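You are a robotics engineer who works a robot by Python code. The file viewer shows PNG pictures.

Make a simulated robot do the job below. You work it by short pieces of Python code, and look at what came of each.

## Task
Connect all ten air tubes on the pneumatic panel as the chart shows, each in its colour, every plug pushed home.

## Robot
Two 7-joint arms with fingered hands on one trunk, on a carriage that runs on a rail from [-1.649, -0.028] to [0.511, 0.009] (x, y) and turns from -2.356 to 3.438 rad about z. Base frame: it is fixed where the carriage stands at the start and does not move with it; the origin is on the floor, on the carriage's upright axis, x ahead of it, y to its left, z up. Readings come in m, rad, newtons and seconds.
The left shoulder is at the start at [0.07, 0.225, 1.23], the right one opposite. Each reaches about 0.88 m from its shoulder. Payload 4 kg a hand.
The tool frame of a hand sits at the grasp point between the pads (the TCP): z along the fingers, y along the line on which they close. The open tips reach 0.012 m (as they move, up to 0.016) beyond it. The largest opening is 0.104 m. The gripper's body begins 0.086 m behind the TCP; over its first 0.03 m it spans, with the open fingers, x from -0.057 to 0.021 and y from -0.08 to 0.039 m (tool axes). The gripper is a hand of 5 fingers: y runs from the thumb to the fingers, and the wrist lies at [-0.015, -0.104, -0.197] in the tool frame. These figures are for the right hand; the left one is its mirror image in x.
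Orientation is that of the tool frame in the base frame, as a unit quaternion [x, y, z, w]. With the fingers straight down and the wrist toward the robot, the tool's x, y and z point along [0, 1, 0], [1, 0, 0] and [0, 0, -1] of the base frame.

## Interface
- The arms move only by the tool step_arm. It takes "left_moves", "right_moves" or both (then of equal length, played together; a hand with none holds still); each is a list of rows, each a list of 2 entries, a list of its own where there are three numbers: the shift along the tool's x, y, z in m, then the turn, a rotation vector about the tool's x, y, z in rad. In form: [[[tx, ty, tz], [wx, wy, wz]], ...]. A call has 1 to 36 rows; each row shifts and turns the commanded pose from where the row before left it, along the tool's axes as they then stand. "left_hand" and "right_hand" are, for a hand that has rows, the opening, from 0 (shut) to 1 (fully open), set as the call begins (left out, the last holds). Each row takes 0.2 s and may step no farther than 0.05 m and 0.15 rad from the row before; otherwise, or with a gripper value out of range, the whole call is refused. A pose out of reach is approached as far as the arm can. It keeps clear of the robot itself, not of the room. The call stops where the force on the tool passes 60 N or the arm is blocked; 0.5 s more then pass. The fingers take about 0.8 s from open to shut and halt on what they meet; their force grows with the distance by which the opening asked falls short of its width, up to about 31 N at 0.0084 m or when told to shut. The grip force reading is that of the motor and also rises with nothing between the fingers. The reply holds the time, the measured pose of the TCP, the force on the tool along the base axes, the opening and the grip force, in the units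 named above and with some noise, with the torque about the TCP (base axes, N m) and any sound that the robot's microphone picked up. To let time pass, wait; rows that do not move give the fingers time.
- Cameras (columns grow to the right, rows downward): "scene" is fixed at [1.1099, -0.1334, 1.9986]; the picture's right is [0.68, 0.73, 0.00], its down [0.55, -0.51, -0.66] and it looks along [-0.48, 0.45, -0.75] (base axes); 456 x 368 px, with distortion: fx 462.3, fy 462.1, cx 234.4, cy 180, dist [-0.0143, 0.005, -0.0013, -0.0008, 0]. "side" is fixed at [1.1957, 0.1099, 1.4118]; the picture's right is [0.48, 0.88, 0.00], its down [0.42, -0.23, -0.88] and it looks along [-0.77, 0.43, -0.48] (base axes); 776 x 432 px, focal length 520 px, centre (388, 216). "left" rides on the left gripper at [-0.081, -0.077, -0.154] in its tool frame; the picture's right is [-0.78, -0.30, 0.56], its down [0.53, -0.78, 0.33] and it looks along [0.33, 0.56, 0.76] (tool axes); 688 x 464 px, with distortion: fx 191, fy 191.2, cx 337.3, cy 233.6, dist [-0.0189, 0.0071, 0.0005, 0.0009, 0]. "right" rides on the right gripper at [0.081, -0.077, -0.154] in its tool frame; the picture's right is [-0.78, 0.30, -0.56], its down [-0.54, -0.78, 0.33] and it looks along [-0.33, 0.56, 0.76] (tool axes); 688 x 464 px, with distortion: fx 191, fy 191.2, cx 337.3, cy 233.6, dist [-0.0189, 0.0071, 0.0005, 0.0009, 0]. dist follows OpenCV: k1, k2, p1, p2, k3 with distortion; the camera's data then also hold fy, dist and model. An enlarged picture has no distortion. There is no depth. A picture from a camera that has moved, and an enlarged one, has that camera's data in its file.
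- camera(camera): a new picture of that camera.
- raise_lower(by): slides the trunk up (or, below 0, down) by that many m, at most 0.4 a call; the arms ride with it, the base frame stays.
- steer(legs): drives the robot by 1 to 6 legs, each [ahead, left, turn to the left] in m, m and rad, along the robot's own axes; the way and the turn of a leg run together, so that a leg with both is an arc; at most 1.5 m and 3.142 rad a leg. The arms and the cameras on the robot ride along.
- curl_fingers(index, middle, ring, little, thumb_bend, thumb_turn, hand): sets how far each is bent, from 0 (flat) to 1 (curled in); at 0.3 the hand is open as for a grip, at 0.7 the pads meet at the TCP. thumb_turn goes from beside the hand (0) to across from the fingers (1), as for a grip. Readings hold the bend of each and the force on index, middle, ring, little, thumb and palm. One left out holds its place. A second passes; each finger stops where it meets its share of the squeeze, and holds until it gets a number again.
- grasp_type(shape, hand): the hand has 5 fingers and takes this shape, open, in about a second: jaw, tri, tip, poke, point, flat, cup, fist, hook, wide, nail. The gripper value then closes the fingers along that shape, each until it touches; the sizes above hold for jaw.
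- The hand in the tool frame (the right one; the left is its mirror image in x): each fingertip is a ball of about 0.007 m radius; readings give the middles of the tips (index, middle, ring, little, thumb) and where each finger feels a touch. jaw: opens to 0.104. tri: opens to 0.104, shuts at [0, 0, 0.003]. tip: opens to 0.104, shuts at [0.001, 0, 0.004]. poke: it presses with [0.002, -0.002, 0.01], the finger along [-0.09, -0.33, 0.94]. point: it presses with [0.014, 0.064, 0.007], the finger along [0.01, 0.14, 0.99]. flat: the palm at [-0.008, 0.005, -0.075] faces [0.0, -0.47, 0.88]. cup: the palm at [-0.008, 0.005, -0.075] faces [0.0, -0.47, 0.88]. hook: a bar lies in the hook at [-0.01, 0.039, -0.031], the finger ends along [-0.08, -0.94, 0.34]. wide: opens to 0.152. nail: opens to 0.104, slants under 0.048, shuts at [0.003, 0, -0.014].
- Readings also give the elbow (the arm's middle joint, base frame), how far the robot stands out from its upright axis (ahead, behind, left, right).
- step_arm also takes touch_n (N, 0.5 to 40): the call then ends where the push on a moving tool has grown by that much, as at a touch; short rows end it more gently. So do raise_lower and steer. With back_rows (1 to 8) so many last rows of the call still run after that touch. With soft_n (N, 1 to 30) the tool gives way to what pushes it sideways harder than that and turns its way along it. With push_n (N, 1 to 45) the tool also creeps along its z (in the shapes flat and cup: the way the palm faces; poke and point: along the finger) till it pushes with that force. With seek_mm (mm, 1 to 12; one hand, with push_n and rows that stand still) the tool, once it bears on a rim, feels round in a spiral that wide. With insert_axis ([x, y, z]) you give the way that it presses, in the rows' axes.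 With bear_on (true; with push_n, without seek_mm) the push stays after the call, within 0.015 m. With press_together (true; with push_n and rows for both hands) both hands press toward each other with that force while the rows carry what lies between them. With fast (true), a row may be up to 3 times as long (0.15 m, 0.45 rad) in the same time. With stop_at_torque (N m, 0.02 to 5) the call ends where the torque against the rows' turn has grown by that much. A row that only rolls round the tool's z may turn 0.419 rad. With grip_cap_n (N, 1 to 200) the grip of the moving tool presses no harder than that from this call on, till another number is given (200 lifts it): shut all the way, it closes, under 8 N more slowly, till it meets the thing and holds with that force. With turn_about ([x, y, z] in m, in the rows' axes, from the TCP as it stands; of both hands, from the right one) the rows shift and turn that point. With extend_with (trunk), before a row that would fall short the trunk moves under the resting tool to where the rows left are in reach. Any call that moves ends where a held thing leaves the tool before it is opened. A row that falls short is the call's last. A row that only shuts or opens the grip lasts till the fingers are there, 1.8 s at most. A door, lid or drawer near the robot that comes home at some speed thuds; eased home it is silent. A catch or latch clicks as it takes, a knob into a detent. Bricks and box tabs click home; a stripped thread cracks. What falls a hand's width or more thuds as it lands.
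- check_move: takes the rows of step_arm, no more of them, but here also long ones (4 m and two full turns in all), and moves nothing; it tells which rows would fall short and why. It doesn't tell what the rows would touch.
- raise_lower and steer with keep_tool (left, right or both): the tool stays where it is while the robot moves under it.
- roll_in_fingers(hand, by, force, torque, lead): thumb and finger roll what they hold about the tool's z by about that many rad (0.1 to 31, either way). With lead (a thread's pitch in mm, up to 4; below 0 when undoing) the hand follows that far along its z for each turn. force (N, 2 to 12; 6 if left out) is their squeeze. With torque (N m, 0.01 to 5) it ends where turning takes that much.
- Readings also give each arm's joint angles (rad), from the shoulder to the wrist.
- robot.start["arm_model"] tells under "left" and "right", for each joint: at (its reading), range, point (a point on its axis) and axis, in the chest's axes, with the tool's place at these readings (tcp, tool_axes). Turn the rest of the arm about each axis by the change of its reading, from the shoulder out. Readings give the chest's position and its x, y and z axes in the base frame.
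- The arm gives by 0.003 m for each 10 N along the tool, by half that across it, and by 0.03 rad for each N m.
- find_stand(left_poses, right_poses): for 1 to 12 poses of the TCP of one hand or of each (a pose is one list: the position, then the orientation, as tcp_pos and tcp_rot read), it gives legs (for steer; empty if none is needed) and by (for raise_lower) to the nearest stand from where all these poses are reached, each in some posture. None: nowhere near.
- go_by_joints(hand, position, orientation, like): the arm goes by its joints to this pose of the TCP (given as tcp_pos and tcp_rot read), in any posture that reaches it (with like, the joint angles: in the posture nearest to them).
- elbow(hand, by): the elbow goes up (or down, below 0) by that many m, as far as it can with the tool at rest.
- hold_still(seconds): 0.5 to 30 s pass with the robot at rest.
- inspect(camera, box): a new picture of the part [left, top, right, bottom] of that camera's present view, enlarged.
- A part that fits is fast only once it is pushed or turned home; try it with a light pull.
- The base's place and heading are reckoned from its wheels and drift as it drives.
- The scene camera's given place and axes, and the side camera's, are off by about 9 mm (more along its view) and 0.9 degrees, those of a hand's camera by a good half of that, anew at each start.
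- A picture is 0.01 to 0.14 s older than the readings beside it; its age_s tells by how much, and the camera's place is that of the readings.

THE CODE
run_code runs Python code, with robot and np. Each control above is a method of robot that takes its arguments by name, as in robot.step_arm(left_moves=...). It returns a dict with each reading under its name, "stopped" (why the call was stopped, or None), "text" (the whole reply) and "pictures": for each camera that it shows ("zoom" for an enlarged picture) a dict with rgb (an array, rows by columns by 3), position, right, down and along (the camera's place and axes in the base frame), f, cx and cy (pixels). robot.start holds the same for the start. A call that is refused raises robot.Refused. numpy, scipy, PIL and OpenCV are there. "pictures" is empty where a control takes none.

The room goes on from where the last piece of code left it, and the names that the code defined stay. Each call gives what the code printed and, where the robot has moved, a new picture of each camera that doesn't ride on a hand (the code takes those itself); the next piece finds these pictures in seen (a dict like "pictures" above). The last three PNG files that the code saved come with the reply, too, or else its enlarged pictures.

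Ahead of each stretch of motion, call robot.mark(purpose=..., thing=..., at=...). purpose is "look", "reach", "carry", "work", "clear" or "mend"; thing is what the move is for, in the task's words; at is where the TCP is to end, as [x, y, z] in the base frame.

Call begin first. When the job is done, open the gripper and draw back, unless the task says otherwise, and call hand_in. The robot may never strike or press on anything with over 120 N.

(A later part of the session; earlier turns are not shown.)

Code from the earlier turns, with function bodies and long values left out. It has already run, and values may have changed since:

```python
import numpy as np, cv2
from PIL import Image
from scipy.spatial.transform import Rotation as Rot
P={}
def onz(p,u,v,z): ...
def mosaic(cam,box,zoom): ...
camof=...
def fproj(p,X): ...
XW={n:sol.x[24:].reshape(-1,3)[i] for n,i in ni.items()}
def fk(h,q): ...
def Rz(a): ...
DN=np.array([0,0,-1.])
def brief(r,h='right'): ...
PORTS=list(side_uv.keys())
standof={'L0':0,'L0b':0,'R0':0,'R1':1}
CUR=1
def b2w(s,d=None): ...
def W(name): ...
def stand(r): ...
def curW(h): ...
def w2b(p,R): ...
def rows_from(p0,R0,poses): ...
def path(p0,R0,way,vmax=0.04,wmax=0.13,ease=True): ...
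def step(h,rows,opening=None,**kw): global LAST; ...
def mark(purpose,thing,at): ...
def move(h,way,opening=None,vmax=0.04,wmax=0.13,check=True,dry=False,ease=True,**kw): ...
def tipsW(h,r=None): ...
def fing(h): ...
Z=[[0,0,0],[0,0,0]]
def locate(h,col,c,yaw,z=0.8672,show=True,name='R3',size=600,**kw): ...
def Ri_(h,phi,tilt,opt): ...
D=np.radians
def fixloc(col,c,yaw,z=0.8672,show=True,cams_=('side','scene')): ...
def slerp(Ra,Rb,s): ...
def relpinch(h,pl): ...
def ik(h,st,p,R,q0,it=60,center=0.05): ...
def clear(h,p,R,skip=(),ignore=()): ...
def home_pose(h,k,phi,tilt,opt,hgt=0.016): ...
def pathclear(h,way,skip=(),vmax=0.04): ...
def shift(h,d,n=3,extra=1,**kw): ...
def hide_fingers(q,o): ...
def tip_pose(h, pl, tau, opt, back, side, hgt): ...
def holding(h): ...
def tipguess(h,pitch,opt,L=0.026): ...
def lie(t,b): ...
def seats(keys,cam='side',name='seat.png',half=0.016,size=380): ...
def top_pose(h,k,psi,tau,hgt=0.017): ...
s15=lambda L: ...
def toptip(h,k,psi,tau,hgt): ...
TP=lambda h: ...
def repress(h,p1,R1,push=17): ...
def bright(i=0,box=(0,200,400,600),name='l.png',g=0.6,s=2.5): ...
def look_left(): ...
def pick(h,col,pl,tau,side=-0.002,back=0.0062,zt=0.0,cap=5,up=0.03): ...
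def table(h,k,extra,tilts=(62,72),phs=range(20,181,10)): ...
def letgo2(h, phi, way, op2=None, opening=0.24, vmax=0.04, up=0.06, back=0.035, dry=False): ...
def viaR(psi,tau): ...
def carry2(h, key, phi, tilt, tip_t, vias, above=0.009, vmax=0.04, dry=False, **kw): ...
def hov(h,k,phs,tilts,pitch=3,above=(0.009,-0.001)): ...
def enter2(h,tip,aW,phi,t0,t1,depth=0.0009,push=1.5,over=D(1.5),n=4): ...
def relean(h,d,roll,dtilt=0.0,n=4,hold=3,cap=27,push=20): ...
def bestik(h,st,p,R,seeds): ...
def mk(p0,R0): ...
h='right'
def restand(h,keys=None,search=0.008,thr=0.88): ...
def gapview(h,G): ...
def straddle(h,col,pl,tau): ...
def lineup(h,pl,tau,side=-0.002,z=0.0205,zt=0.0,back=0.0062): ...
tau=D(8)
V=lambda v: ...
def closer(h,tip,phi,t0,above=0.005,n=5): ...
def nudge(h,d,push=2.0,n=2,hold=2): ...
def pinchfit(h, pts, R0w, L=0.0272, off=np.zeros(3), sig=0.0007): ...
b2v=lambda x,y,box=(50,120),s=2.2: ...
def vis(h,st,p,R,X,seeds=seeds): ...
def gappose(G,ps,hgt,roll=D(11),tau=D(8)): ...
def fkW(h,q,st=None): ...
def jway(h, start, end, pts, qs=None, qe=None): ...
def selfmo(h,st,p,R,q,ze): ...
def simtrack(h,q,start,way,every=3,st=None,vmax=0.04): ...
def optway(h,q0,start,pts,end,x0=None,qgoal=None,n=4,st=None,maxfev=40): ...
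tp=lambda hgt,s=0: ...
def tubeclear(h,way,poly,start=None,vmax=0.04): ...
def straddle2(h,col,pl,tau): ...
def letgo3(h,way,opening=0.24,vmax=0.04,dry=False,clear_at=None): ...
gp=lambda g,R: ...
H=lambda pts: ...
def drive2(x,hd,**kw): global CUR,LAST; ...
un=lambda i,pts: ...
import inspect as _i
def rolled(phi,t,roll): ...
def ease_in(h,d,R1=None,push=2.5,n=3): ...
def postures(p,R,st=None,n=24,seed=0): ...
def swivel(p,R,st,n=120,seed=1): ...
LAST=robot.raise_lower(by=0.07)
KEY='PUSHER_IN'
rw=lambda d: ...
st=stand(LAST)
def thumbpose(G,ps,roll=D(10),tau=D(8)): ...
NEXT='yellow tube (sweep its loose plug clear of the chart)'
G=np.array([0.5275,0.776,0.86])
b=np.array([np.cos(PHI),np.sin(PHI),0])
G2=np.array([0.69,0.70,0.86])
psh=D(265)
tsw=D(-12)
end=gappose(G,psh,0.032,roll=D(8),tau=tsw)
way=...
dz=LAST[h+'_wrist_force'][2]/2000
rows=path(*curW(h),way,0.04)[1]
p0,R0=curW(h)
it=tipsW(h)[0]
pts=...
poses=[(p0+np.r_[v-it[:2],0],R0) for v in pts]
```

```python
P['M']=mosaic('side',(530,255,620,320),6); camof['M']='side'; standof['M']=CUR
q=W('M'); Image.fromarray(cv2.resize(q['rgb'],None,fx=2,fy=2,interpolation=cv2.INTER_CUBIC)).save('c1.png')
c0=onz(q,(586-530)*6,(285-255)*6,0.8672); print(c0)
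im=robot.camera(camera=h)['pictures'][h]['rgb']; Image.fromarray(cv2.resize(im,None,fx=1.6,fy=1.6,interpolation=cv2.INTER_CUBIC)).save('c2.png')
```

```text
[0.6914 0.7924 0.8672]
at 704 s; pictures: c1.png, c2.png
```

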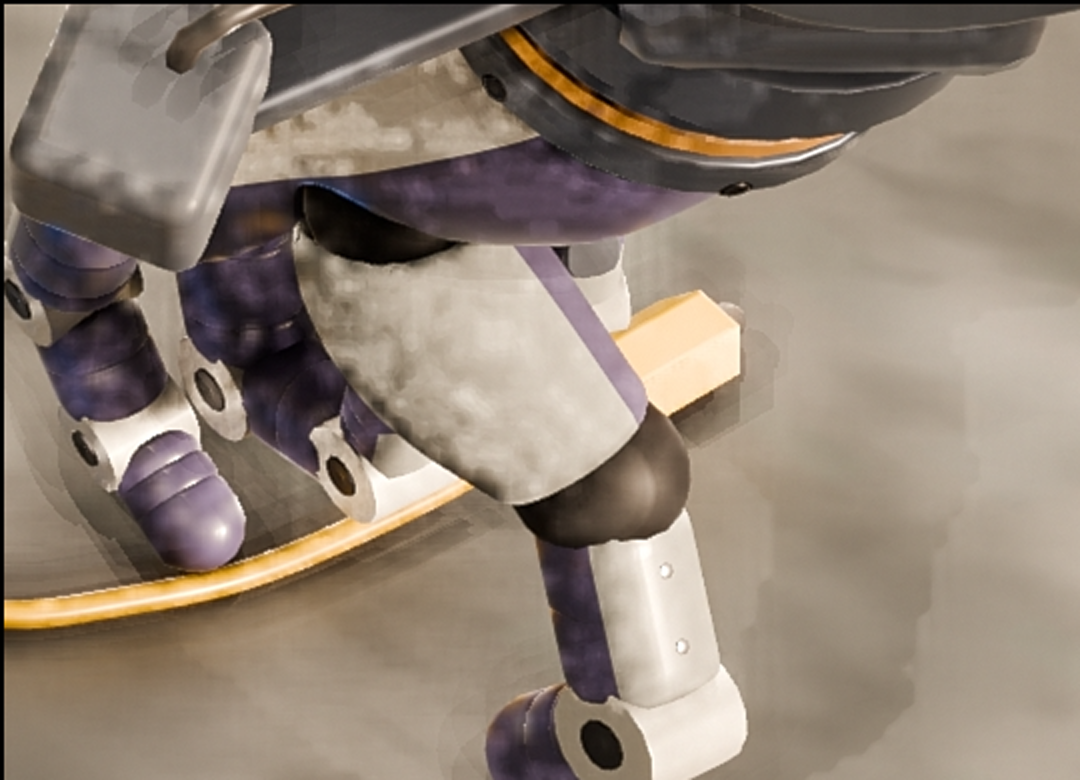

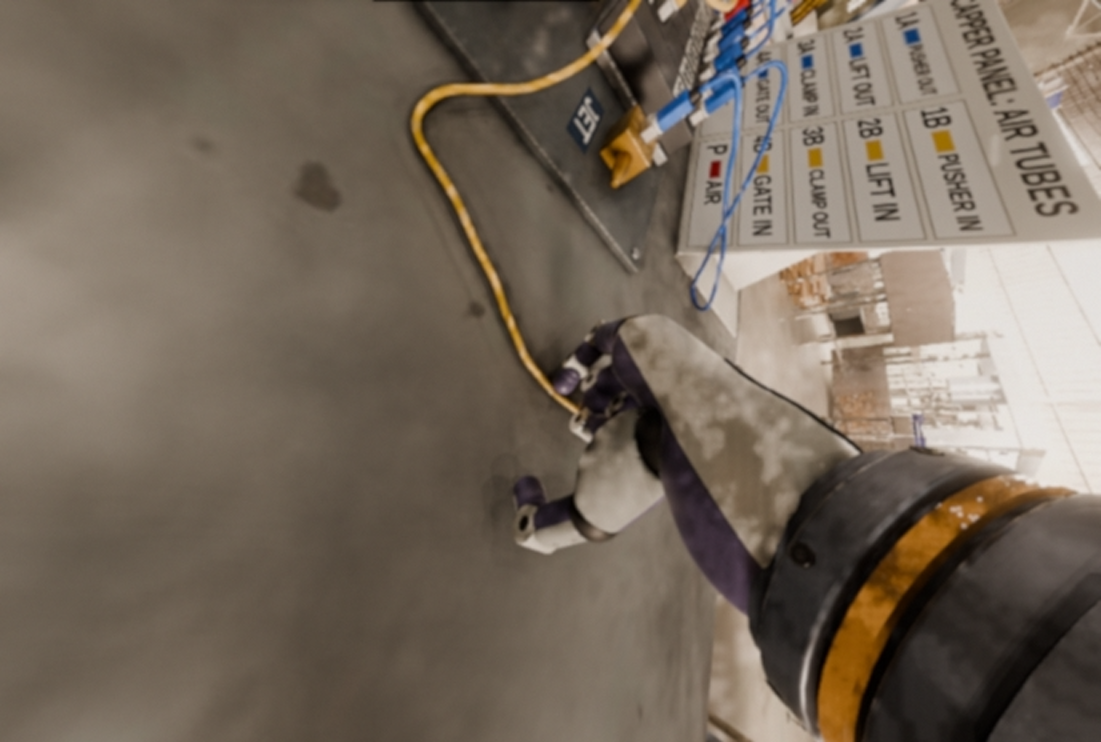

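```python
y2=np.r_[0.692,0.793,0.868,D(104),0,0]; st=stand(LAST)
pA,RA=curW(h); pA=pA+[-0.005,0,0.125]
qA=ik(h,st,*w2b(pA,RA),np.array(LAST[h+'_joint angles']),it=30,center=0.0)[0]; print('qA',qA.round(2))
pB,RB=tip_pose(h,y2,tau,1,0.006,-0.001,0.14); print(pB)
swivel(pB,RB,st,n=60)
print('at pick'); swivel(*tip_pose(h,y2,tau,1,0.006,-0.001,0.007),st,n=60)
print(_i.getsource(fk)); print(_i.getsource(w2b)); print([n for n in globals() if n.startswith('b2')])
```

```text
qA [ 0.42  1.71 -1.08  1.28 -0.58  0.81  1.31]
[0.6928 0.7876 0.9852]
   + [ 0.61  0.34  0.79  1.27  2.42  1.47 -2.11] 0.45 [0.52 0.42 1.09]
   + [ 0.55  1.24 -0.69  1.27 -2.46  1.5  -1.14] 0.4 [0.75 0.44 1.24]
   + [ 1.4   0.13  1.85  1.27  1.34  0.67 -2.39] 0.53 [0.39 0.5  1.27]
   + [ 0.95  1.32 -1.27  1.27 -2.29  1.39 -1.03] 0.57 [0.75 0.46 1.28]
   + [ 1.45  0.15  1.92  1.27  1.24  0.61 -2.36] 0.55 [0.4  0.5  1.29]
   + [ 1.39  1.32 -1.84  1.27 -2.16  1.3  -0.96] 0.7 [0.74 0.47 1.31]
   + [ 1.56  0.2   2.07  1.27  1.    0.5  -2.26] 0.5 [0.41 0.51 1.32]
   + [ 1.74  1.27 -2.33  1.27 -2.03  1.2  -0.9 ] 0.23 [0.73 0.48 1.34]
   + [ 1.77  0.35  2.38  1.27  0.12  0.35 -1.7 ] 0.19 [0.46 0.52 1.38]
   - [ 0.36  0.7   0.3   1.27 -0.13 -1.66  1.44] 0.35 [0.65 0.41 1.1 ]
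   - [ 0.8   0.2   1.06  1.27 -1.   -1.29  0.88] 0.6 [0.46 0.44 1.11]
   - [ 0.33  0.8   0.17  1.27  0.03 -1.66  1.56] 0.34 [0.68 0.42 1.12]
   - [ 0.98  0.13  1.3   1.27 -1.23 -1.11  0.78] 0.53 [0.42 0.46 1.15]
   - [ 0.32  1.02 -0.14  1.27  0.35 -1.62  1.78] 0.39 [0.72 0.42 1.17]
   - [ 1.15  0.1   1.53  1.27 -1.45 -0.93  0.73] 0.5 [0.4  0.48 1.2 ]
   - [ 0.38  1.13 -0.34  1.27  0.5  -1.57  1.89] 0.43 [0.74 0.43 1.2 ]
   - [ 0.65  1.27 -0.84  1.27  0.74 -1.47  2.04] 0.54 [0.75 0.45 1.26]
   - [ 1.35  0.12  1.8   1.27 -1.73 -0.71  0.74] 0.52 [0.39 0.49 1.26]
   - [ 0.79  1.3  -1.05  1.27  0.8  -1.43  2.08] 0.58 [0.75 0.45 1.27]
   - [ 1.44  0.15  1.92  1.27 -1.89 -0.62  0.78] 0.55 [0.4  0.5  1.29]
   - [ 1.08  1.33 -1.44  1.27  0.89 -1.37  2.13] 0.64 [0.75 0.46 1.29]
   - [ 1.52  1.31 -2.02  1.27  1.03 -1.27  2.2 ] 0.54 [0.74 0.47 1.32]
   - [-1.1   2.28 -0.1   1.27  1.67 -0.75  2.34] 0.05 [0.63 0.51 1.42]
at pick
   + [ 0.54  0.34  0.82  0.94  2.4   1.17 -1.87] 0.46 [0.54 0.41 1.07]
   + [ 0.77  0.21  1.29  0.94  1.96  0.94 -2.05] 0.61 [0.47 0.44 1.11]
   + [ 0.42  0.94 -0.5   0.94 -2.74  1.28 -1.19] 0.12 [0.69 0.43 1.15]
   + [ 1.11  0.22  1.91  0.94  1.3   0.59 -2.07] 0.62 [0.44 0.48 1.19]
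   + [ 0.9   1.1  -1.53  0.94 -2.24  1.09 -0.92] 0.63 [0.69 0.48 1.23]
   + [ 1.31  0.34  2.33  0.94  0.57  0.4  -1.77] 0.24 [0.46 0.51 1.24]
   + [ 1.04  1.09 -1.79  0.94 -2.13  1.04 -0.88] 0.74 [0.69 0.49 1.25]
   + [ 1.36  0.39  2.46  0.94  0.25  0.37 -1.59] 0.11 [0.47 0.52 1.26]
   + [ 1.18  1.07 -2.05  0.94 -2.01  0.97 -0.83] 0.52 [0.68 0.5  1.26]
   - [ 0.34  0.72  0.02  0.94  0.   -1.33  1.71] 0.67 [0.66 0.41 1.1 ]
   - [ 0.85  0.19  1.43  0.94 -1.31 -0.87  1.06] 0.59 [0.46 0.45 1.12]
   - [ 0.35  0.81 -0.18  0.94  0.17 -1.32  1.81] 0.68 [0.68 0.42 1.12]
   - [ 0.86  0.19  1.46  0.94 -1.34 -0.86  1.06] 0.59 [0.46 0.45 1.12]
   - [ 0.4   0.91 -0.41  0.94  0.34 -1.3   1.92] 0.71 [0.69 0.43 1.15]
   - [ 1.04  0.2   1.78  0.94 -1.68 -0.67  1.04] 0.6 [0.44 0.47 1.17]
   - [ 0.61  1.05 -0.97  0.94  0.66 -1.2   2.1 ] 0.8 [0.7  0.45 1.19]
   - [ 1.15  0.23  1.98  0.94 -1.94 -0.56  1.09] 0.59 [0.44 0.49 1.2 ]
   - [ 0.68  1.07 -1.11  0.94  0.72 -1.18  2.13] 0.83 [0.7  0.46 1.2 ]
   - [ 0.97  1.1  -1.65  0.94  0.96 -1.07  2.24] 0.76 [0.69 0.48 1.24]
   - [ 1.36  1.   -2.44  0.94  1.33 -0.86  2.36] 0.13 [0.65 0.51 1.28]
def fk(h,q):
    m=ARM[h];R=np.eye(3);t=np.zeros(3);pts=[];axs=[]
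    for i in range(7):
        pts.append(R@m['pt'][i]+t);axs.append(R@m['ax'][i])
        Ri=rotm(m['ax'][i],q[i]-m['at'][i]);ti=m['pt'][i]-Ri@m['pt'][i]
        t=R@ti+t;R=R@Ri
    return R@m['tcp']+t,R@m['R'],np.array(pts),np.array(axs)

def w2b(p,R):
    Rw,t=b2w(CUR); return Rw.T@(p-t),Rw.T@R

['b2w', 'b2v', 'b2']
at 704 s; pictures: none, as the robot has not moved
```

```python
qB=ik(h,st,*w2b(pB,RB),np.array([0.7,1.3,-0.95,1.27,0.77,-1.45,2.06]),it=30,center=0.0)[0]; print(qB.round(2))
def jpose(q,st):
    pc,Rc,pts,_=fk(h,q); Rb=Rz(st[3]); Rw_,t=b2w(CUR); return Rw_@(Rb@pc+np.array(st[:3]))+t,Rw_@Rb@Rc
for s in np.linspace(0,1,11):
    p,R=jpose(qA+(qB-qA)*s,st); print(round(s,1),p.round(3),R[:,2].round(2),clear(h,p,R))
im=robot.camera(camera='scene')['pictures']['scene']['rgb']; Image.fromarray(cv2.resize(im,None,fx=2,fy=2,interpolation=cv2.INTER_CUBIC)).save('c1.png')
```

```text
[ 0.72  1.29 -0.94  1.27  0.77 -1.45  2.06]
0.0 [0.72  0.696 0.991] [ 0.16  0.19 -0.97] (0.1353, 'i_tip', 'table')
0.1 [0.689 0.749 1.002] [ 0.08  0.29 -0.95] (0.147, 'i_tip', 'table')
0.2 [0.672 0.797 1.018] [ 0.03  0.37 -0.93] (0.1573, 't_ip', 'table')
0.3 [0.667 0.836 1.035] [ 0.01  0.43 -0.9 ] (0.1672, 't_ip', 'table')
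0.4 [0.673 0.865 1.047] [-0.01  0.47 -0.88] (0.1748, 't_ip', 'table')
0.5 [0.685 0.882 1.051] [-0.    0.48 -0.88] (0.1777, 't_ip', 'table')
0.6 [0.698 0.886 1.047] [ 0.    0.47 -0.88] (0.175, 't_ip', 'table')
0.7 [0.708 0.878 1.035] [ 0.01  0.43 -0.9 ] (0.1671, 't_ip', 'table')
0.8 [0.712 0.858 1.018] [ 0.    0.36 -0.93] (0.1556, 't_ip', 'table')
0.9 [0.707 0.827 1.   ] [-0.01  0.26 -0.97] (0.1435, 't_ip', 'table')
1.0 [0.693 0.788 0.985] [-0.03  0.14 -0.99] (0.1324, 't_tip', 'table')
at 704 s; pictures: c1.png
```

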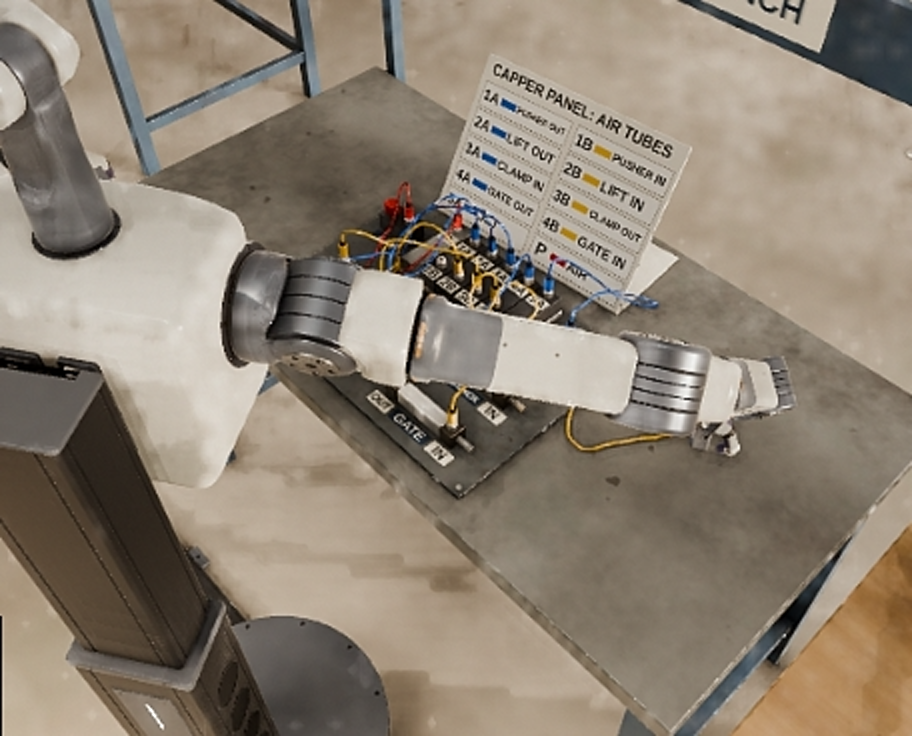

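```python
NEXT='yellow tube, last plug (for 1B)'
mark('reach',NEXT,tip_pose(h,y2,tau,1,0.006,0,0.007)[0])
p0,R0=curW(h)
move(h,[(p0+[-0.006,0.002,0.02],R0),(p0+[-0.012,0.015,0.095],R0)],opening=0.24,vmax=0.035)
y2=fixloc('yellow',y2[:3],y2[3],cams_=('side',)); 
```

```text
t 705.5 stopped None | pos [0.7157, 0.7101, 0.961] F [-0.1, 0.5, 0.6] T [-0.02, 0.02, 0.05] open 0.0255 grip 0.0
   q [0.449, 1.602, -1.068, 1.182, -0.646, 0.827, 1.319] elbow [0.8075, 0.4087, 1.3326] chest [0.3947, 0.0063, 1.3375] base [0.3969, 0.0069, 2.195]
    ["right joints allow a turn about the tool's z of: [4.014, -4.363]", 'stops so far: 1, the hardest at 72 N']
plug [ 0.699   0.7787  0.8672  0.5844 -0.      0.0026] yaw 33.5 err 0.00073
at 706 s; pictures: scene, side, chk.png
```

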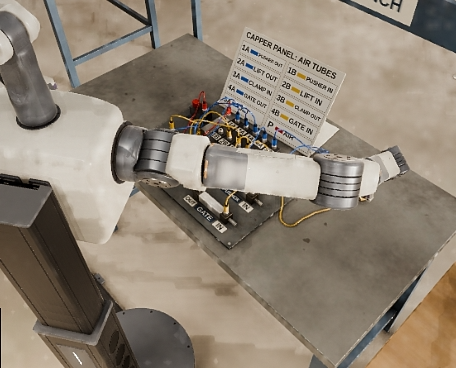

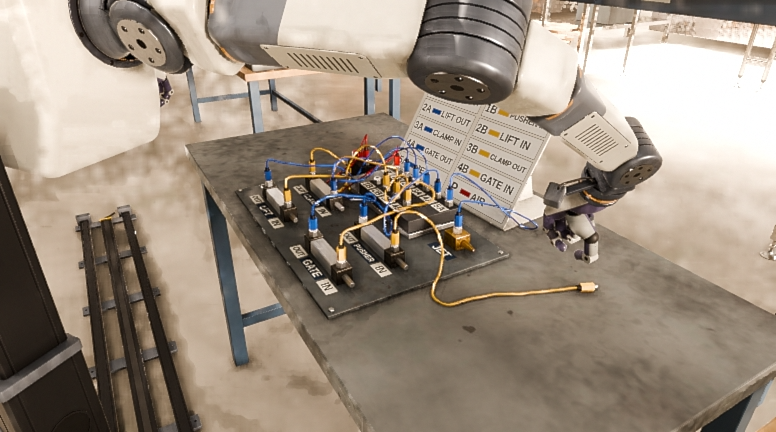

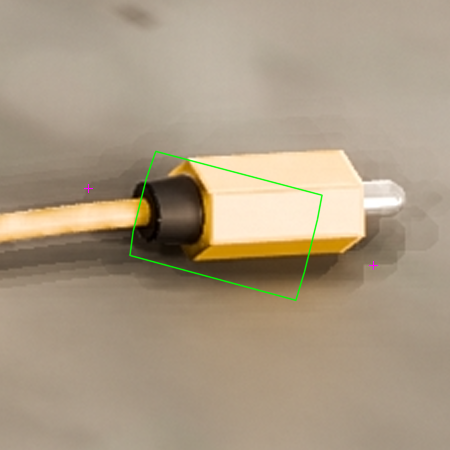

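```python
q=V4=None
P['M']=mosaic('side',(560,270,615,305),6); camof['M']='side'; standof['M']=CUR; q=W('M')
c0=onz(q,(589-560)*6,(287.5-270)*6,0.8672); print(c0)
y2=fixloc('yellow',c0,D(62),cams_=('side',))
for z in (st[2],1.26):
    print('trunk',z); swivel(*tip_pose(h,y2,tau,1,0.006,-0.001,0.007),(st[0],st[1],z,st[3]),n=80)
```

```text
[0.6994 0.7912 0.8672]
plug [0.6978 0.7773 0.8672 0.6389 0.0003 0.0026] yaw 36.6 err 0.00073
trunk 1.3375
trunk 1.26
at 706 s; pictures: chk.png
```

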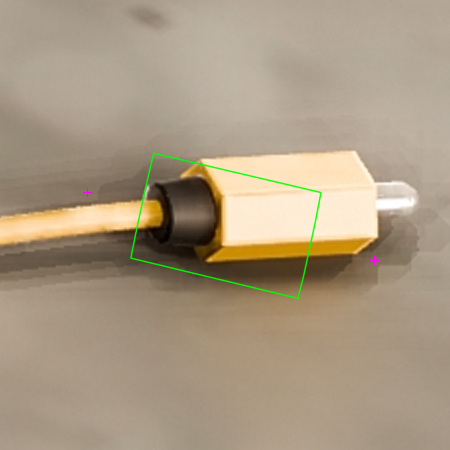

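```python
Image.fromarray(cv2.resize(q['rgb'],None,fx=4,fy=4,interpolation=cv2.INTER_CUBIC)).save('c1.png')
```

```text
at 706 s; pictures: c1.png
```

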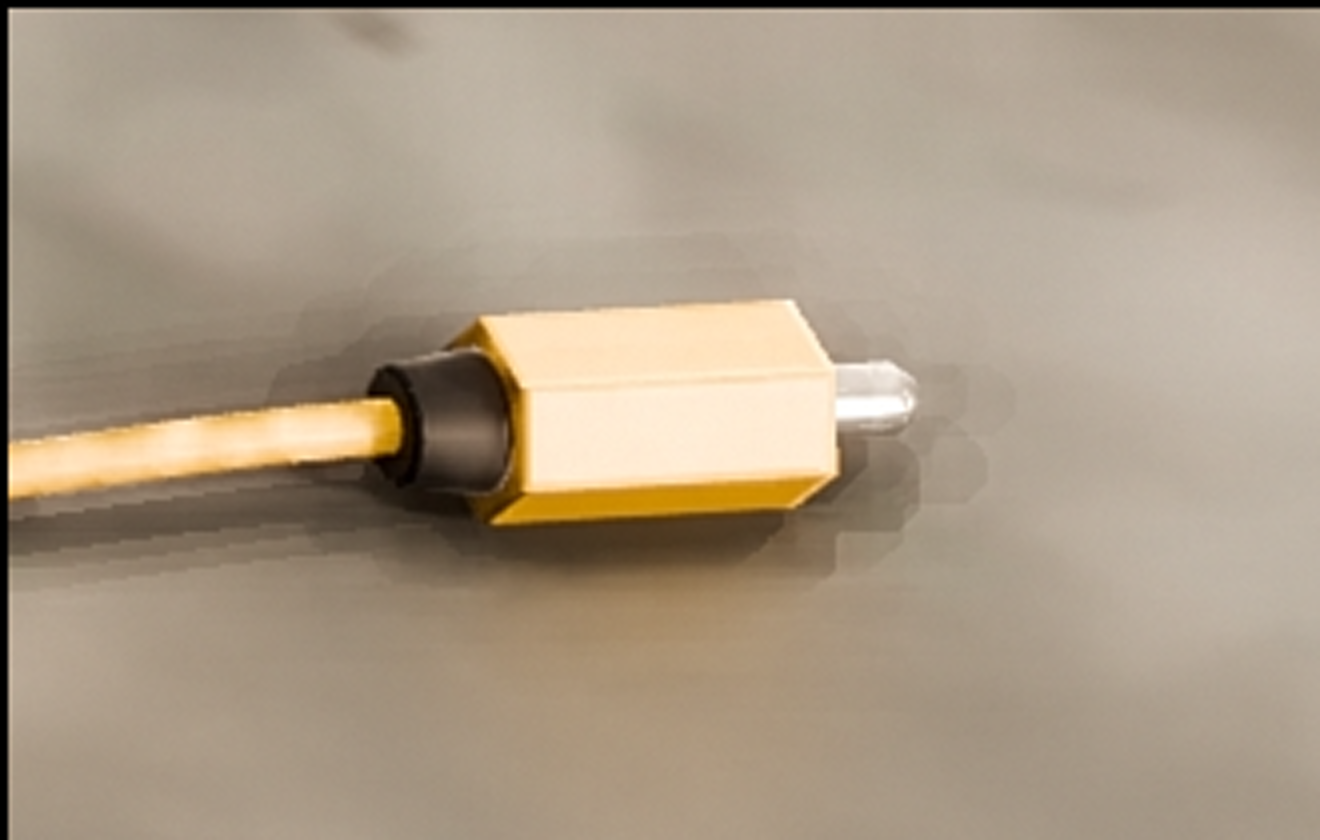

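```python
t_=onz(q,912/4-0.4,396/4-0.4,0.868); b_=onz(q,392/4-0.4,426/4-0.4,0.868); y2=np.r_[lie(t_,b_),0,0]; print(y2,np.degrees(y2[3]),np.linalg.norm(t_-b_))
for z in (st[2],1.26):
    print('trunk',z); swivel(*tip_pose(h,y2,tau,1,0.006,-0.001,0.007),(st[0],st[1],z,st[3]),n=80)
print(clear(h,*tip_pose(h,y2,tau,1,0.006,-0.001,0.007),ignore=('table',)))
```

```text
[0.6974 0.7877 0.868  1.1692 0.     0.    ] 66.99038847279525 0.0402498027195776
trunk 1.3375
   + [ 0.89  0.59  0.4   0.19  2.49  1.37 -1.01] 0.15 [0.56 0.49 1.18]
   + [ 0.94  0.54  1.07  0.19  1.8   1.32 -1.04] 0.15 [0.55 0.5  1.18]
   + [ 0.92  0.69 -0.86  0.19 -2.57  1.38 -0.89] 0.15 [0.57 0.5  1.18]
   + [ 1.01  0.53  1.69  0.19  1.15  1.25 -1.04] 0.15 [0.55 0.5  1.18]
   + [ 0.94  0.7  -1.02  0.19 -2.42  1.37 -0.88] 0.15 [0.57 0.5  1.19]
   + [ 1.03  0.54  1.86  0.19  0.97  1.24 -1.03] 0.15 [0.55 0.5  1.19]
   + [ 0.99  0.71 -1.48  0.19 -2.    1.33 -0.85] 0.15 [0.57 0.5  1.19]
   + [ 1.04  0.71 -1.95  0.19 -1.56  1.29 -0.85] 0.15 [0.57 0.5  1.19]
   + [ 1.08  0.68 -2.45  0.19 -1.09  1.25 -0.86] 0.11 [0.57 0.5  1.2 ]
   - [ 0.88  0.6   0.24  0.19 -0.49 -1.38  2.15] 0.16 [0.56 0.49 1.18]
   - [ 0.94  0.54  1.03  0.19 -1.29 -1.32  2.1 ] 0.16 [0.55 0.49 1.18]
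   - [ 0.9   0.67 -0.53  0.19  0.27 -1.39  2.22] 0.16 [0.57 0.49 1.18]
   - [ 1.02  0.53  1.76  0.19 -2.06 -1.25  2.1 ] 0.16 [0.55 0.5  1.19]
   - [ 0.95  0.71 -1.15  0.19  0.84 -1.36  2.27] 0.16 [0.57 0.5  1.19]
   - [ 1.04  0.54  2.01  0.19 -2.33 -1.23  2.12] 0.16 [0.55 0.5  1.19]
   - [ 0.97  0.71 -1.36  0.19  1.04 -1.34  2.28] 0.16 [0.57 0.5  1.19]
   - [ 1.06  0.7  -2.16  0.19  1.77 -1.27  2.3 ] 0.16 [0.57 0.5  1.2 ]
trunk 1.26
   + [ 0.7   0.58  0.34  0.73  2.68  1.72 -1.19] 0.19 [0.58 0.46 1.06]
   + [ 0.81  0.43  0.77  0.73  2.18  1.6  -1.33] 0.41 [0.53 0.47 1.06]
   + [ 0.73  0.87 -0.49  0.73 -2.75  1.73 -0.87] 0.11 [0.65 0.48 1.1 ]
   + [ 1.05  0.31  1.39  0.73  1.48  1.33 -1.4 ] 0.68 [0.47 0.49 1.1 ]
   + [ 0.82  0.94 -0.81  0.73 -2.5   1.68 -0.79] 0.32 [0.66 0.48 1.13]
   + [ 1.17  0.3   1.66  0.73  1.17  1.22 -1.37] 0.7 [0.46 0.5  1.13]
   + [ 1.04  1.01 -1.38  0.73 -2.11  1.57 -0.69] 0.43 [0.66 0.5  1.16]
   + [ 1.37  0.37  2.15  0.73  0.56  1.05 -1.22] 0.42 [0.47 0.52 1.19]
   + [ 1.4   0.96 -2.24  0.73 -1.56  1.36 -0.63] 0.33 [0.64 0.52 1.21]
   - [ 0.7   0.58  0.34  0.73 -0.47 -1.72  1.95] 0.29 [0.58 0.46 1.06]
   - [ 0.87  0.38  0.96  0.73 -1.17 -1.52  1.77] 0.48 [0.51 0.47 1.07]
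   - [ 0.72  0.86 -0.47  0.73  0.37 -1.73  2.26] 0.27 [0.64 0.48 1.1 ]
   - [ 1.18  0.3   1.7   0.73 -2.01 -1.2   1.78] 0.7 [0.46 0.5  1.14]
   - [ 0.9   0.98 -1.05  0.73  0.81 -1.64  2.4 ] 0.37 [0.66 0.49 1.14]
   - [ 1.36  0.98 -2.11  0.73  1.49 -1.4   2.51] 0.45 [0.64 0.51 1.21]
(0.1024, 'flange', 'panel')
at 706 s; pictures: none, as the robot has not moved
```

```python
st=stand(LAST); qA=np.array(LAST[h+'_joint angles'])
pB,RB=tip_pose(h,y2,tau,1,0.006,-0.001,0.11)
qB=ik(h,st,*w2b(pB,RB),np.array([0.9,1.05,-1.05,0.85,0.8,-1.65,2.4]),it=30,center=0.0)[0]; print(pB,qB.round(2))
for s in np.linspace(0,1,9):
    p,R=jpose(qA+(qB-qA)*s,st); print(round(s,2),p.round(3),R[:,2].round(2),clear(h,p,R))
# onward to 1B on this branch
p1,R1=home_pose(h,'1B',D(39),D(70),1,0.012)
for z in (1.34,1.38): print(z,ik(h,(st[0],st[1],z,st[3]),*w2b(p1,R1),np.array([0.9,0.22,-1.5,1.11,-0.25,-1.66,0.65]),it=30,center=0.0)[:3])
```

```text
[0.6948 0.7829 0.9552] [ 0.92  1.03 -1.04  0.82  0.82 -1.7   2.41]
0.0 [0.714 0.711 0.963] [ 0.16  0.19 -0.97] (0.1074, 'i_tip', 'table')
0.12 [0.684 0.792 0.979] [ 0.07  0.32 -0.94] (0.1231, 't_ip', 'table')
0.25 [0.68  0.859 1.004] [ 0.02  0.42 -0.91] (0.1367, 't_ip', 'table')
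0.38 [0.696 0.906 1.022] [-0.    0.49 -0.87] (0.1485, 't_ip', 'table')
0.5 [0.723 0.926 1.026] [ 0.01  0.52 -0.85] (0.1516, 't_ip', 'table')
0.62 [0.745 0.92  1.013] [ 0.04  0.51 -0.86] (0.1439, 't_ip', 'table')
0.75 [0.751 0.89  0.99 ] [ 0.07  0.44 -0.89] (0.1282, 't_ip', 'table')
0.88 [0.734 0.842 0.966] [ 0.08  0.32 -0.95] (0.1117, 't_ip', 'table')
1.0 [0.695 0.783 0.955] [ 0.05  0.13 -0.99] (0.1024, 't_tip', 'table')
1.34 (array([ 0.8884,  0.2539, -1.4992,  1.1822, -0.2342, -1.7314,  0.6158]), np.float64(1.1443916996305594e-16), np.float64(0.2756872400795285))
1.38 (array([ 0.8458,  0.1948, -1.5174,  1.0305, -0.2542, -1.65  ,  0.6829]), np.float64(5.688200336284365e-16), np.float64(0.357176430628654))
at 706 s; pictures: none, as the robot has not moved
```

```python
mark('reach',NEXT,tip_pose(h,y2,tau,1,0.006,0,0.007)[0])
pb,Rb=w2b(pB,RB)
LAST=robot.go_by_joints(hand=h,position=[float(v) for v in pb],orientation=[float(v) for v in Rot.from_matrix(Rb).as_quat()],like=[float(v) for v in qB]); brief(LAST,h); fing(h)
y2=locate(h,'yellow',y2[:3],y2[3],z=0.868,hide=hide_fingers); relpinch(h,y2)
```

```text
t 709.6 stopped None | pos [0.6972, 0.783, 0.9556] F [0.8, -0.5, -0.5] T [0.01, 0.08, 0.03] open 0.0257 grip 0.1
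   q [0.894, 1.021, -0.969, 0.822, 0.775, -1.717, 2.393] elbow [0.6735, 0.4841, 1.2231] chest [0.3951, 0.0063, 1.3354] base [0.3969, 0.0069, 2.195]
    ['stops so far: 1, the hardest at 72 N']
   tips [0.0032, 0.0199, -0.0146] [0.0017, -0.0212, -0.0148] ff [0.0, 0.1, 0.1, 0.1, 0.0, 0.0] tipsW [[0.7142, 0.7763, 0.9705], [0.6757, 0.7909, 0.9705]]
plug [ 0.6977  0.7856  0.868   1.1625 -0.0005  0.0076] yaw 66.6 err 0.00049
pinch rel. to plug (mm): along -3.0 side -1.6 up 102.5
at 710 s; pictures: scene, side, chk.png
```

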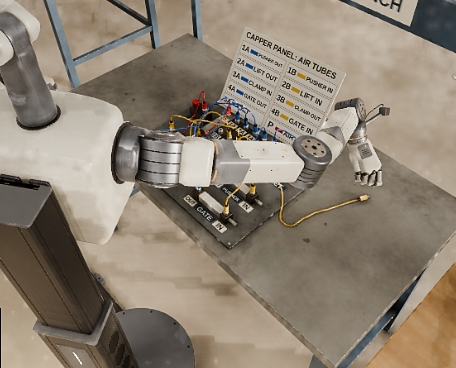

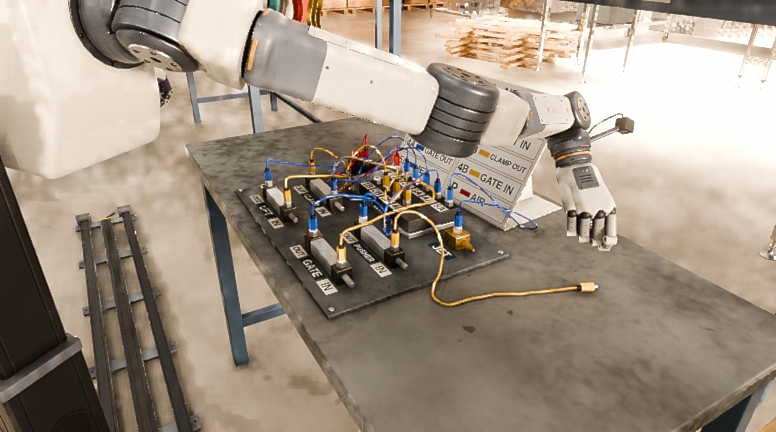

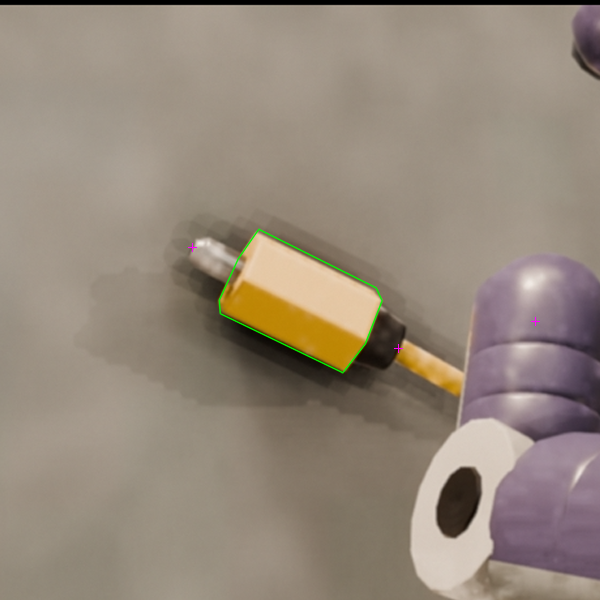

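```python
LAST=robot.raise_lower(by=-0.068); brief(LAST,h)
lineup(h,y2,tau,side=-0.001,z=0.026); fing(h)
y2=locate(h,'yellow',y2[:3],y2[3],z=0.868,hide=hide_fingers); relpinch(h,y2)
```

```text
t 711.1 stopped None | pos [0.6967, 0.7827, 0.889] F [0.1, -0.8, -0.2] T [0.01, 0.0, 0.01] open 0.0257 grip 0.0
   q [0.897, 1.023, -0.979, 0.822, 0.782, -1.716, 2.396] elbow [0.6713, 0.4877, 1.1585] chest [0.394, 0.0061, 1.2676] base [0.3969, 0.0069, 2.195]
    ['stops so far: 1, the hardest at 72 N']
t 711.8 stopped None | pos [0.6952, 0.7798, 0.8703] F [-0.3, 0.1, 0.6] T [0.01, -0.01, 0.01] open 0.0257 grip 0.0
   q [0.874, 1.0, -0.976, 0.791, 0.78, -1.688, 2.409] elbow [0.6683, 0.4872, 1.1477] chest [0.3935, 0.0062, 1.2685] base [0.3969, 0.0069, 2.195]
    ["right joints allow a turn about the tool's z of: [0.349, -2.094]", 'stops so far: 1, the hardest at 72 N']
   tips [0.0032, 0.0199, -0.0146] [0.0017, -0.0212, -0.0148] ff [0.0, 0.0, 0.1, 0.1, 0.0, 0.1] tipsW [[0.7121, 0.7729, 0.8852], [0.6738, 0.7879, 0.8852]]
plug [ 0.6977  0.7868  0.868   1.1604 -0.0002  0.0298] yaw 66.5 err 0.00011
pinch rel. to plug (mm): along -7.8 side -1.8 up 17.2
at 712 s; pictures: scene, side, chk.png
```

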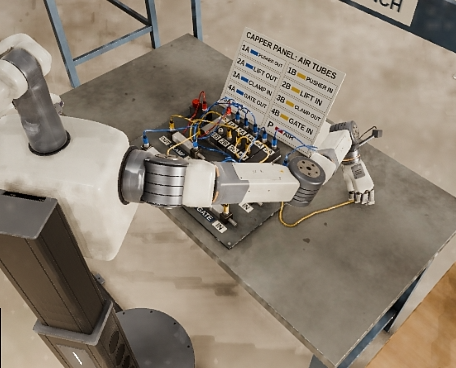

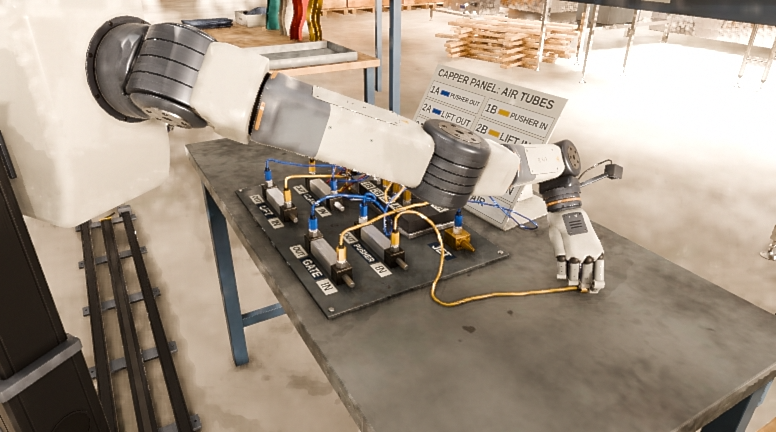

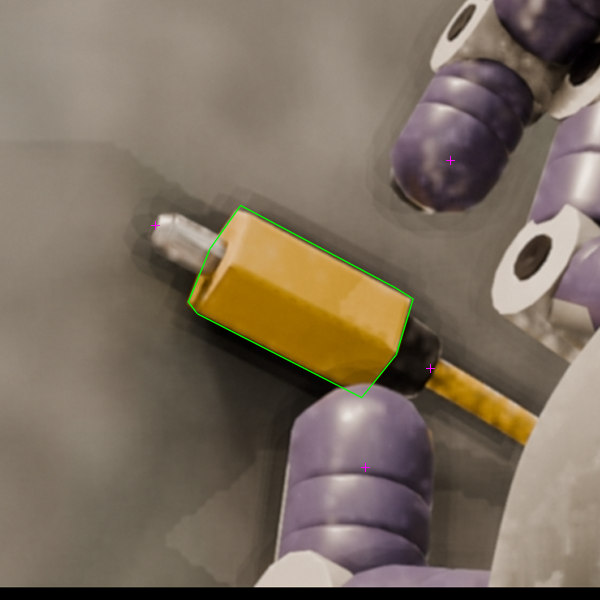

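```python
pick(h,'yellow',y2,tau,side=-0.001)
```

```text
t 713.6 stopped stopped in row 6 (right hand): the force on the tool changed by as much as was asked; the commanded pose now lies on the row's line, as far along as the tool got | pos [0.6973, 0.7826, 0.8533] F [-0.5, -0.1, 0.1] T [-0.01, 0.02, 0.01] open 0.0252 grip 0.1
   q [0.873, 0.956, -0.976, 0.707, 0.763, -1.637, 2.389] elbow [0.6518, 0.4855, 1.1416] chest [0.3945, 0.0068, 1.2683] base [0.3969, 0.0069, 2.195]
    ['right_touch: [-, -, -, -, [-0.0027, -0.0234, -0.0069]]', "right joints allow a turn about the tool's z of: [0.175, -2.094]", 'stops so far: 1, the hardest at 72 N', "stopped in row 6 (right hand): the force on the tool changed by as much as was asked; the commanded pose now lies on the row's line, as far along as the tool got"]
   tips [0.0032, 0.0199, -0.0146] [0.001, -0.0202, -0.015] ff [0.0, 0.0, 0.0, 0.0, 1.0, 0.0] tipsW [[0.7142, 0.7757, 0.8682], [0.6766, 0.7896, 0.8683]]
plug [ 0.6978  0.7866  0.8672  1.1438 -0.0006  0.0077] yaw 65.5 err 9e-05
pinch rel. to plug (mm): along -4.6 side -0.6 up 1.0
t 715.2 stopped None | pos [0.6974, 0.7802, 0.8522] F [-0.4, -0.5, 4.6] T [-0.01, -0.04, -0.02] open 0.0108 grip 5.4
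   q [0.867, 0.958, -0.974, 0.714, 0.763, -1.639, 2.395] elbow [0.6566, 0.4856, 1.1431] chest [0.3941, 0.0064, 1.2684] base [0.3969, 0.0069, 2.195]
    ['right_touch: [[0.0047, 0.008, -0.0119], -, -, -, [0.0022, -0.0084, -0.0133]]', "right joints allow a turn about the tool's z of: [0.175, -2.094]", 'stops so far: 1, the hardest at 72 N']
   tips [0.0039, 0.0119, -0.0138] [0.0036, -0.0143, -0.015] ff [6.2, 0.1, 0.0, 0.0, 6.5, 0.0] tipsW [[0.7073, 0.7772, 0.8664], [0.6831, 0.7872, 0.8675]]
t 716.6 stopped None | pos [0.6967, 0.7813, 0.8806] F [-0.4, -0.7, 0.3] T [0.0, 0.01, 0.01] open 0.0102 grip 4.8
   q [0.876, 1.011, -0.956, 0.81, 0.77, -1.709, 2.402] elbow [0.6703, 0.4857, 1.1494] chest [0.3944, 0.0071, 1.2684] base [0.3969, 0.0069, 2.195]
    ['right_touch: [[0.003, 0.006, -0.0132], -, -, -, [0.0036, -0.0086, -0.0134]]', "right joints allow a turn about the tool's z of: [0.349, -2.094]", 'stops so far: 1, the hardest at 72 N']
   tips [0.0032, 0.0116, -0.0147] [0.0036, -0.0143, -0.015] ff [4.6, 0.0, 0.1, 0.1, 4.2, 0.0] tipsW [[0.706, 0.7776, 0.8956], [0.6824, 0.7883, 0.896]]
holding True
at 717 s; pictures: scene, side, chk.png
```

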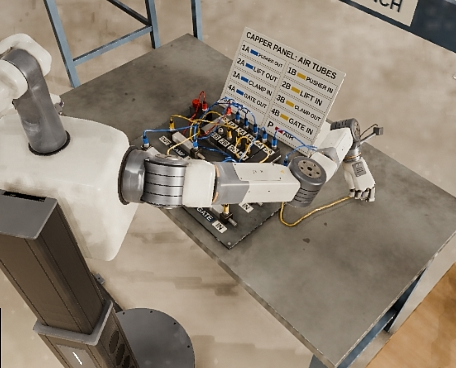

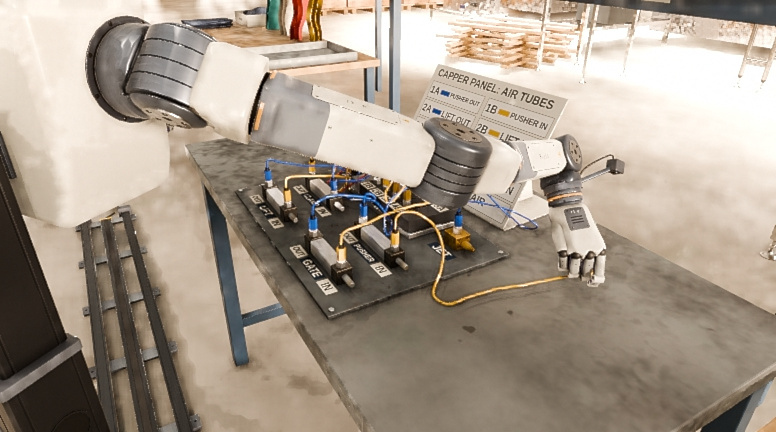

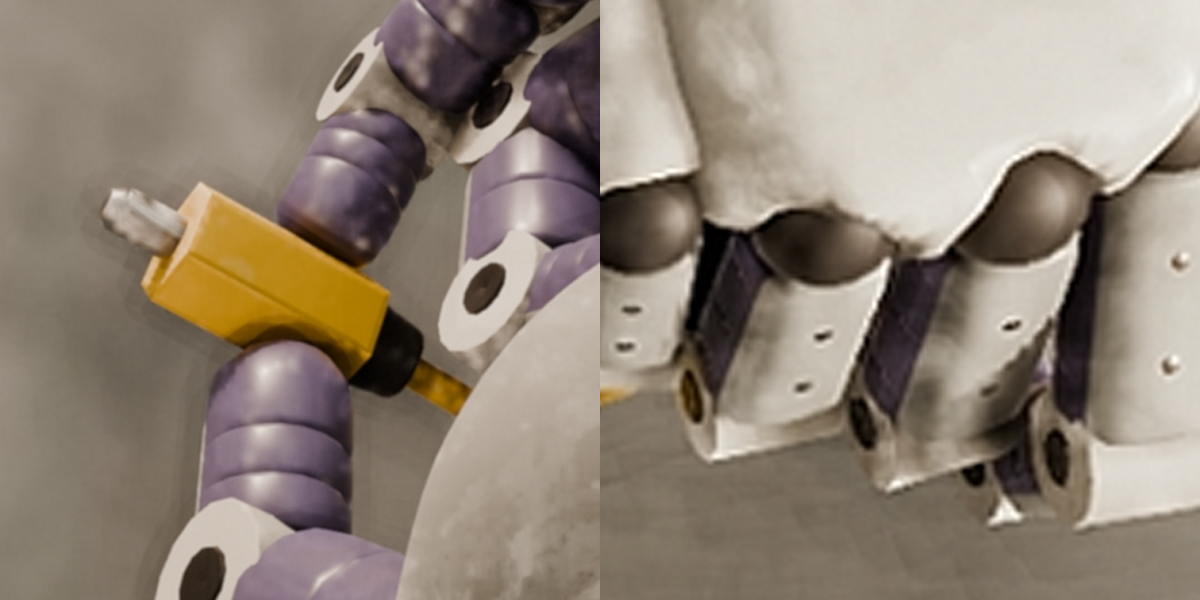

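```python
KEY='1B'; CARRY='yellow tube plug to port 1B'; PHI=D(39)
mark('carry',CARRY,XW[KEY]+[0,0,0.01]-Ri_(h,PHI,D(64),1)@tipguess(h,0,1))
shift(h,[-0.004,-0.005,0.012],n=3,extra=1,opening=0,grip_cap_n=8); fing(h); assert holding(h)
LAST=robot.raise_lower(by=0.10); brief(LAST,h); fing(h); print(holding(h))
P['M']=mosaic('side',(235,125,445,260),5); camof['M']='side'; standof['M']=CUR; q=W('M'); im=q['rgb'].copy()
for k in PORTS:
    u,v=fproj(q,XW[k])[0]; cv2.putText(im,k,(int(u)+8,int(v)+14),cv2.FONT_HERSHEY_SIMPLEX,0.45,(0,255,0),1)
Image.fromarray(cv2.resize(im,None,fx=1.4,fy=1.4,interpolation=cv2.INTER_CUBIC)).save('c1.png')
P['M2']=mosaic('scene',(135,80,275,190),6); camof['M2']='scene'; standof['M2']=CUR; q2=W('M2'); im=q2['rgb'].copy()
for k in PORTS:
    u,v=fproj(q2,XW[k])[0]; cv2.putText(im,k,(int(u)+8,int(v)+14),cv2.FONT_HERSHEY_SIMPLEX,0.45,(0,255,0),1)
Image.fromarray(cv2.resize(im,None,fx=1.6,fy=1.6,interpolation=cv2.INTER_CUBIC)).save('c2.png')
print({k:XW[k].round(3).tolist() for k in PORTS})
```

```text
t 717.7 stopped None | pos [0.6929, 0.7766, 0.8932] F [-0.1, 0.3, -0.5] T [-0.02, -0.01, 0.04] open 0.0093 grip 8.3
   q [0.867, 1.045, -0.942, 0.887, 0.782, -1.752, 2.426] elbow [0.6814, 0.4846, 1.1551] chest [0.3944, 0.0071, 1.2684] base [0.3969, 0.0069, 2.195]
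    ['right_touch: [[0.003, 0.006, -0.0153], -, -, -, [0.0014, -0.0095, -0.0129]]', "right joints allow a turn about the tool's z of: [0.524, -2.094]", 'stops so far: 1, the hardest at 72 N']
   tips [0.0027, 0.0105, -0.0137] [0.0016, -0.0136, -0.0155] ff [7.9, 0.0, 0.0, 0.1, 7.3, 0.0] tipsW [[0.7011, 0.7731, 0.9072], [0.6784, 0.7815, 0.9088]]
t 719.5 stopped None | pos [0.694, 0.7755, 0.9908] F [0.9, -0.7, -1.0] T [0.0, -0.02, -0.01] open 0.0092 grip 8.2
   q [0.871, 1.045, -0.951, 0.885, 0.785, -1.751, 2.426] elbow [0.6782, 0.4816, 1.2598] chest [0.394, 0.0074, 1.3692] base [0.3969, 0.0069, 2.195]
    ['right_touch: [[0.0033, 0.0056, -0.0146], -, -, -, [0.002, -0.0084, -0.0129]]', 'stops so far: 1, the hardest at 72 N']
   tips [0.0038, 0.0111, -0.0144] [0.0016, -0.0136, -0.0155] ff [8.0, 0.0, 0.0, 0.0, 7.3, 0.0] tipsW [[0.7031, 0.7726, 1.0056], [0.6795, 0.7804, 1.0064]]
True
{'LIFT_OUT': [0.075, 0.405, 0.914], 'LIFT_IN': [0.201, 0.408, 0.914], 'CLAMP_OUT': [0.073, 0.515, 0.914], 'CLAMP_IN': [0.199, 0.518, 0.914], 'GATE_OUT': [0.346, 0.41, 0.914], 'GATE_IN': [0.472, 0.413, 0.914], 'PUSHER_OUT': [0.343, 0.52, 0.914], 'PUSHER_IN': [0.47, 0.523, 0.914], 'AIR': [0.078, 0.661, 0.919], 'JET': [0.469, 0.668, 0.913], 'P': [0.158, 0.705, 0.923], '1A': [0.202, 0.706, 0.923], '2A': [0.246, 0.707, 0.923], '3A': [0.29, 0.708, 0.923], '4A': [0.334, 0.708, 0.923], '5A': [0.378, 0.709, 0.923], '1B': [0.203, 0.627, 0.923], '2B': [0.247, 0.628, 0.923], '3B': [0.291, 0.629, 0.923], '4B': [0.335, 0.629, 0.923]}
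at 720 s; pictures: scene, side, c1.png, c2.png
```

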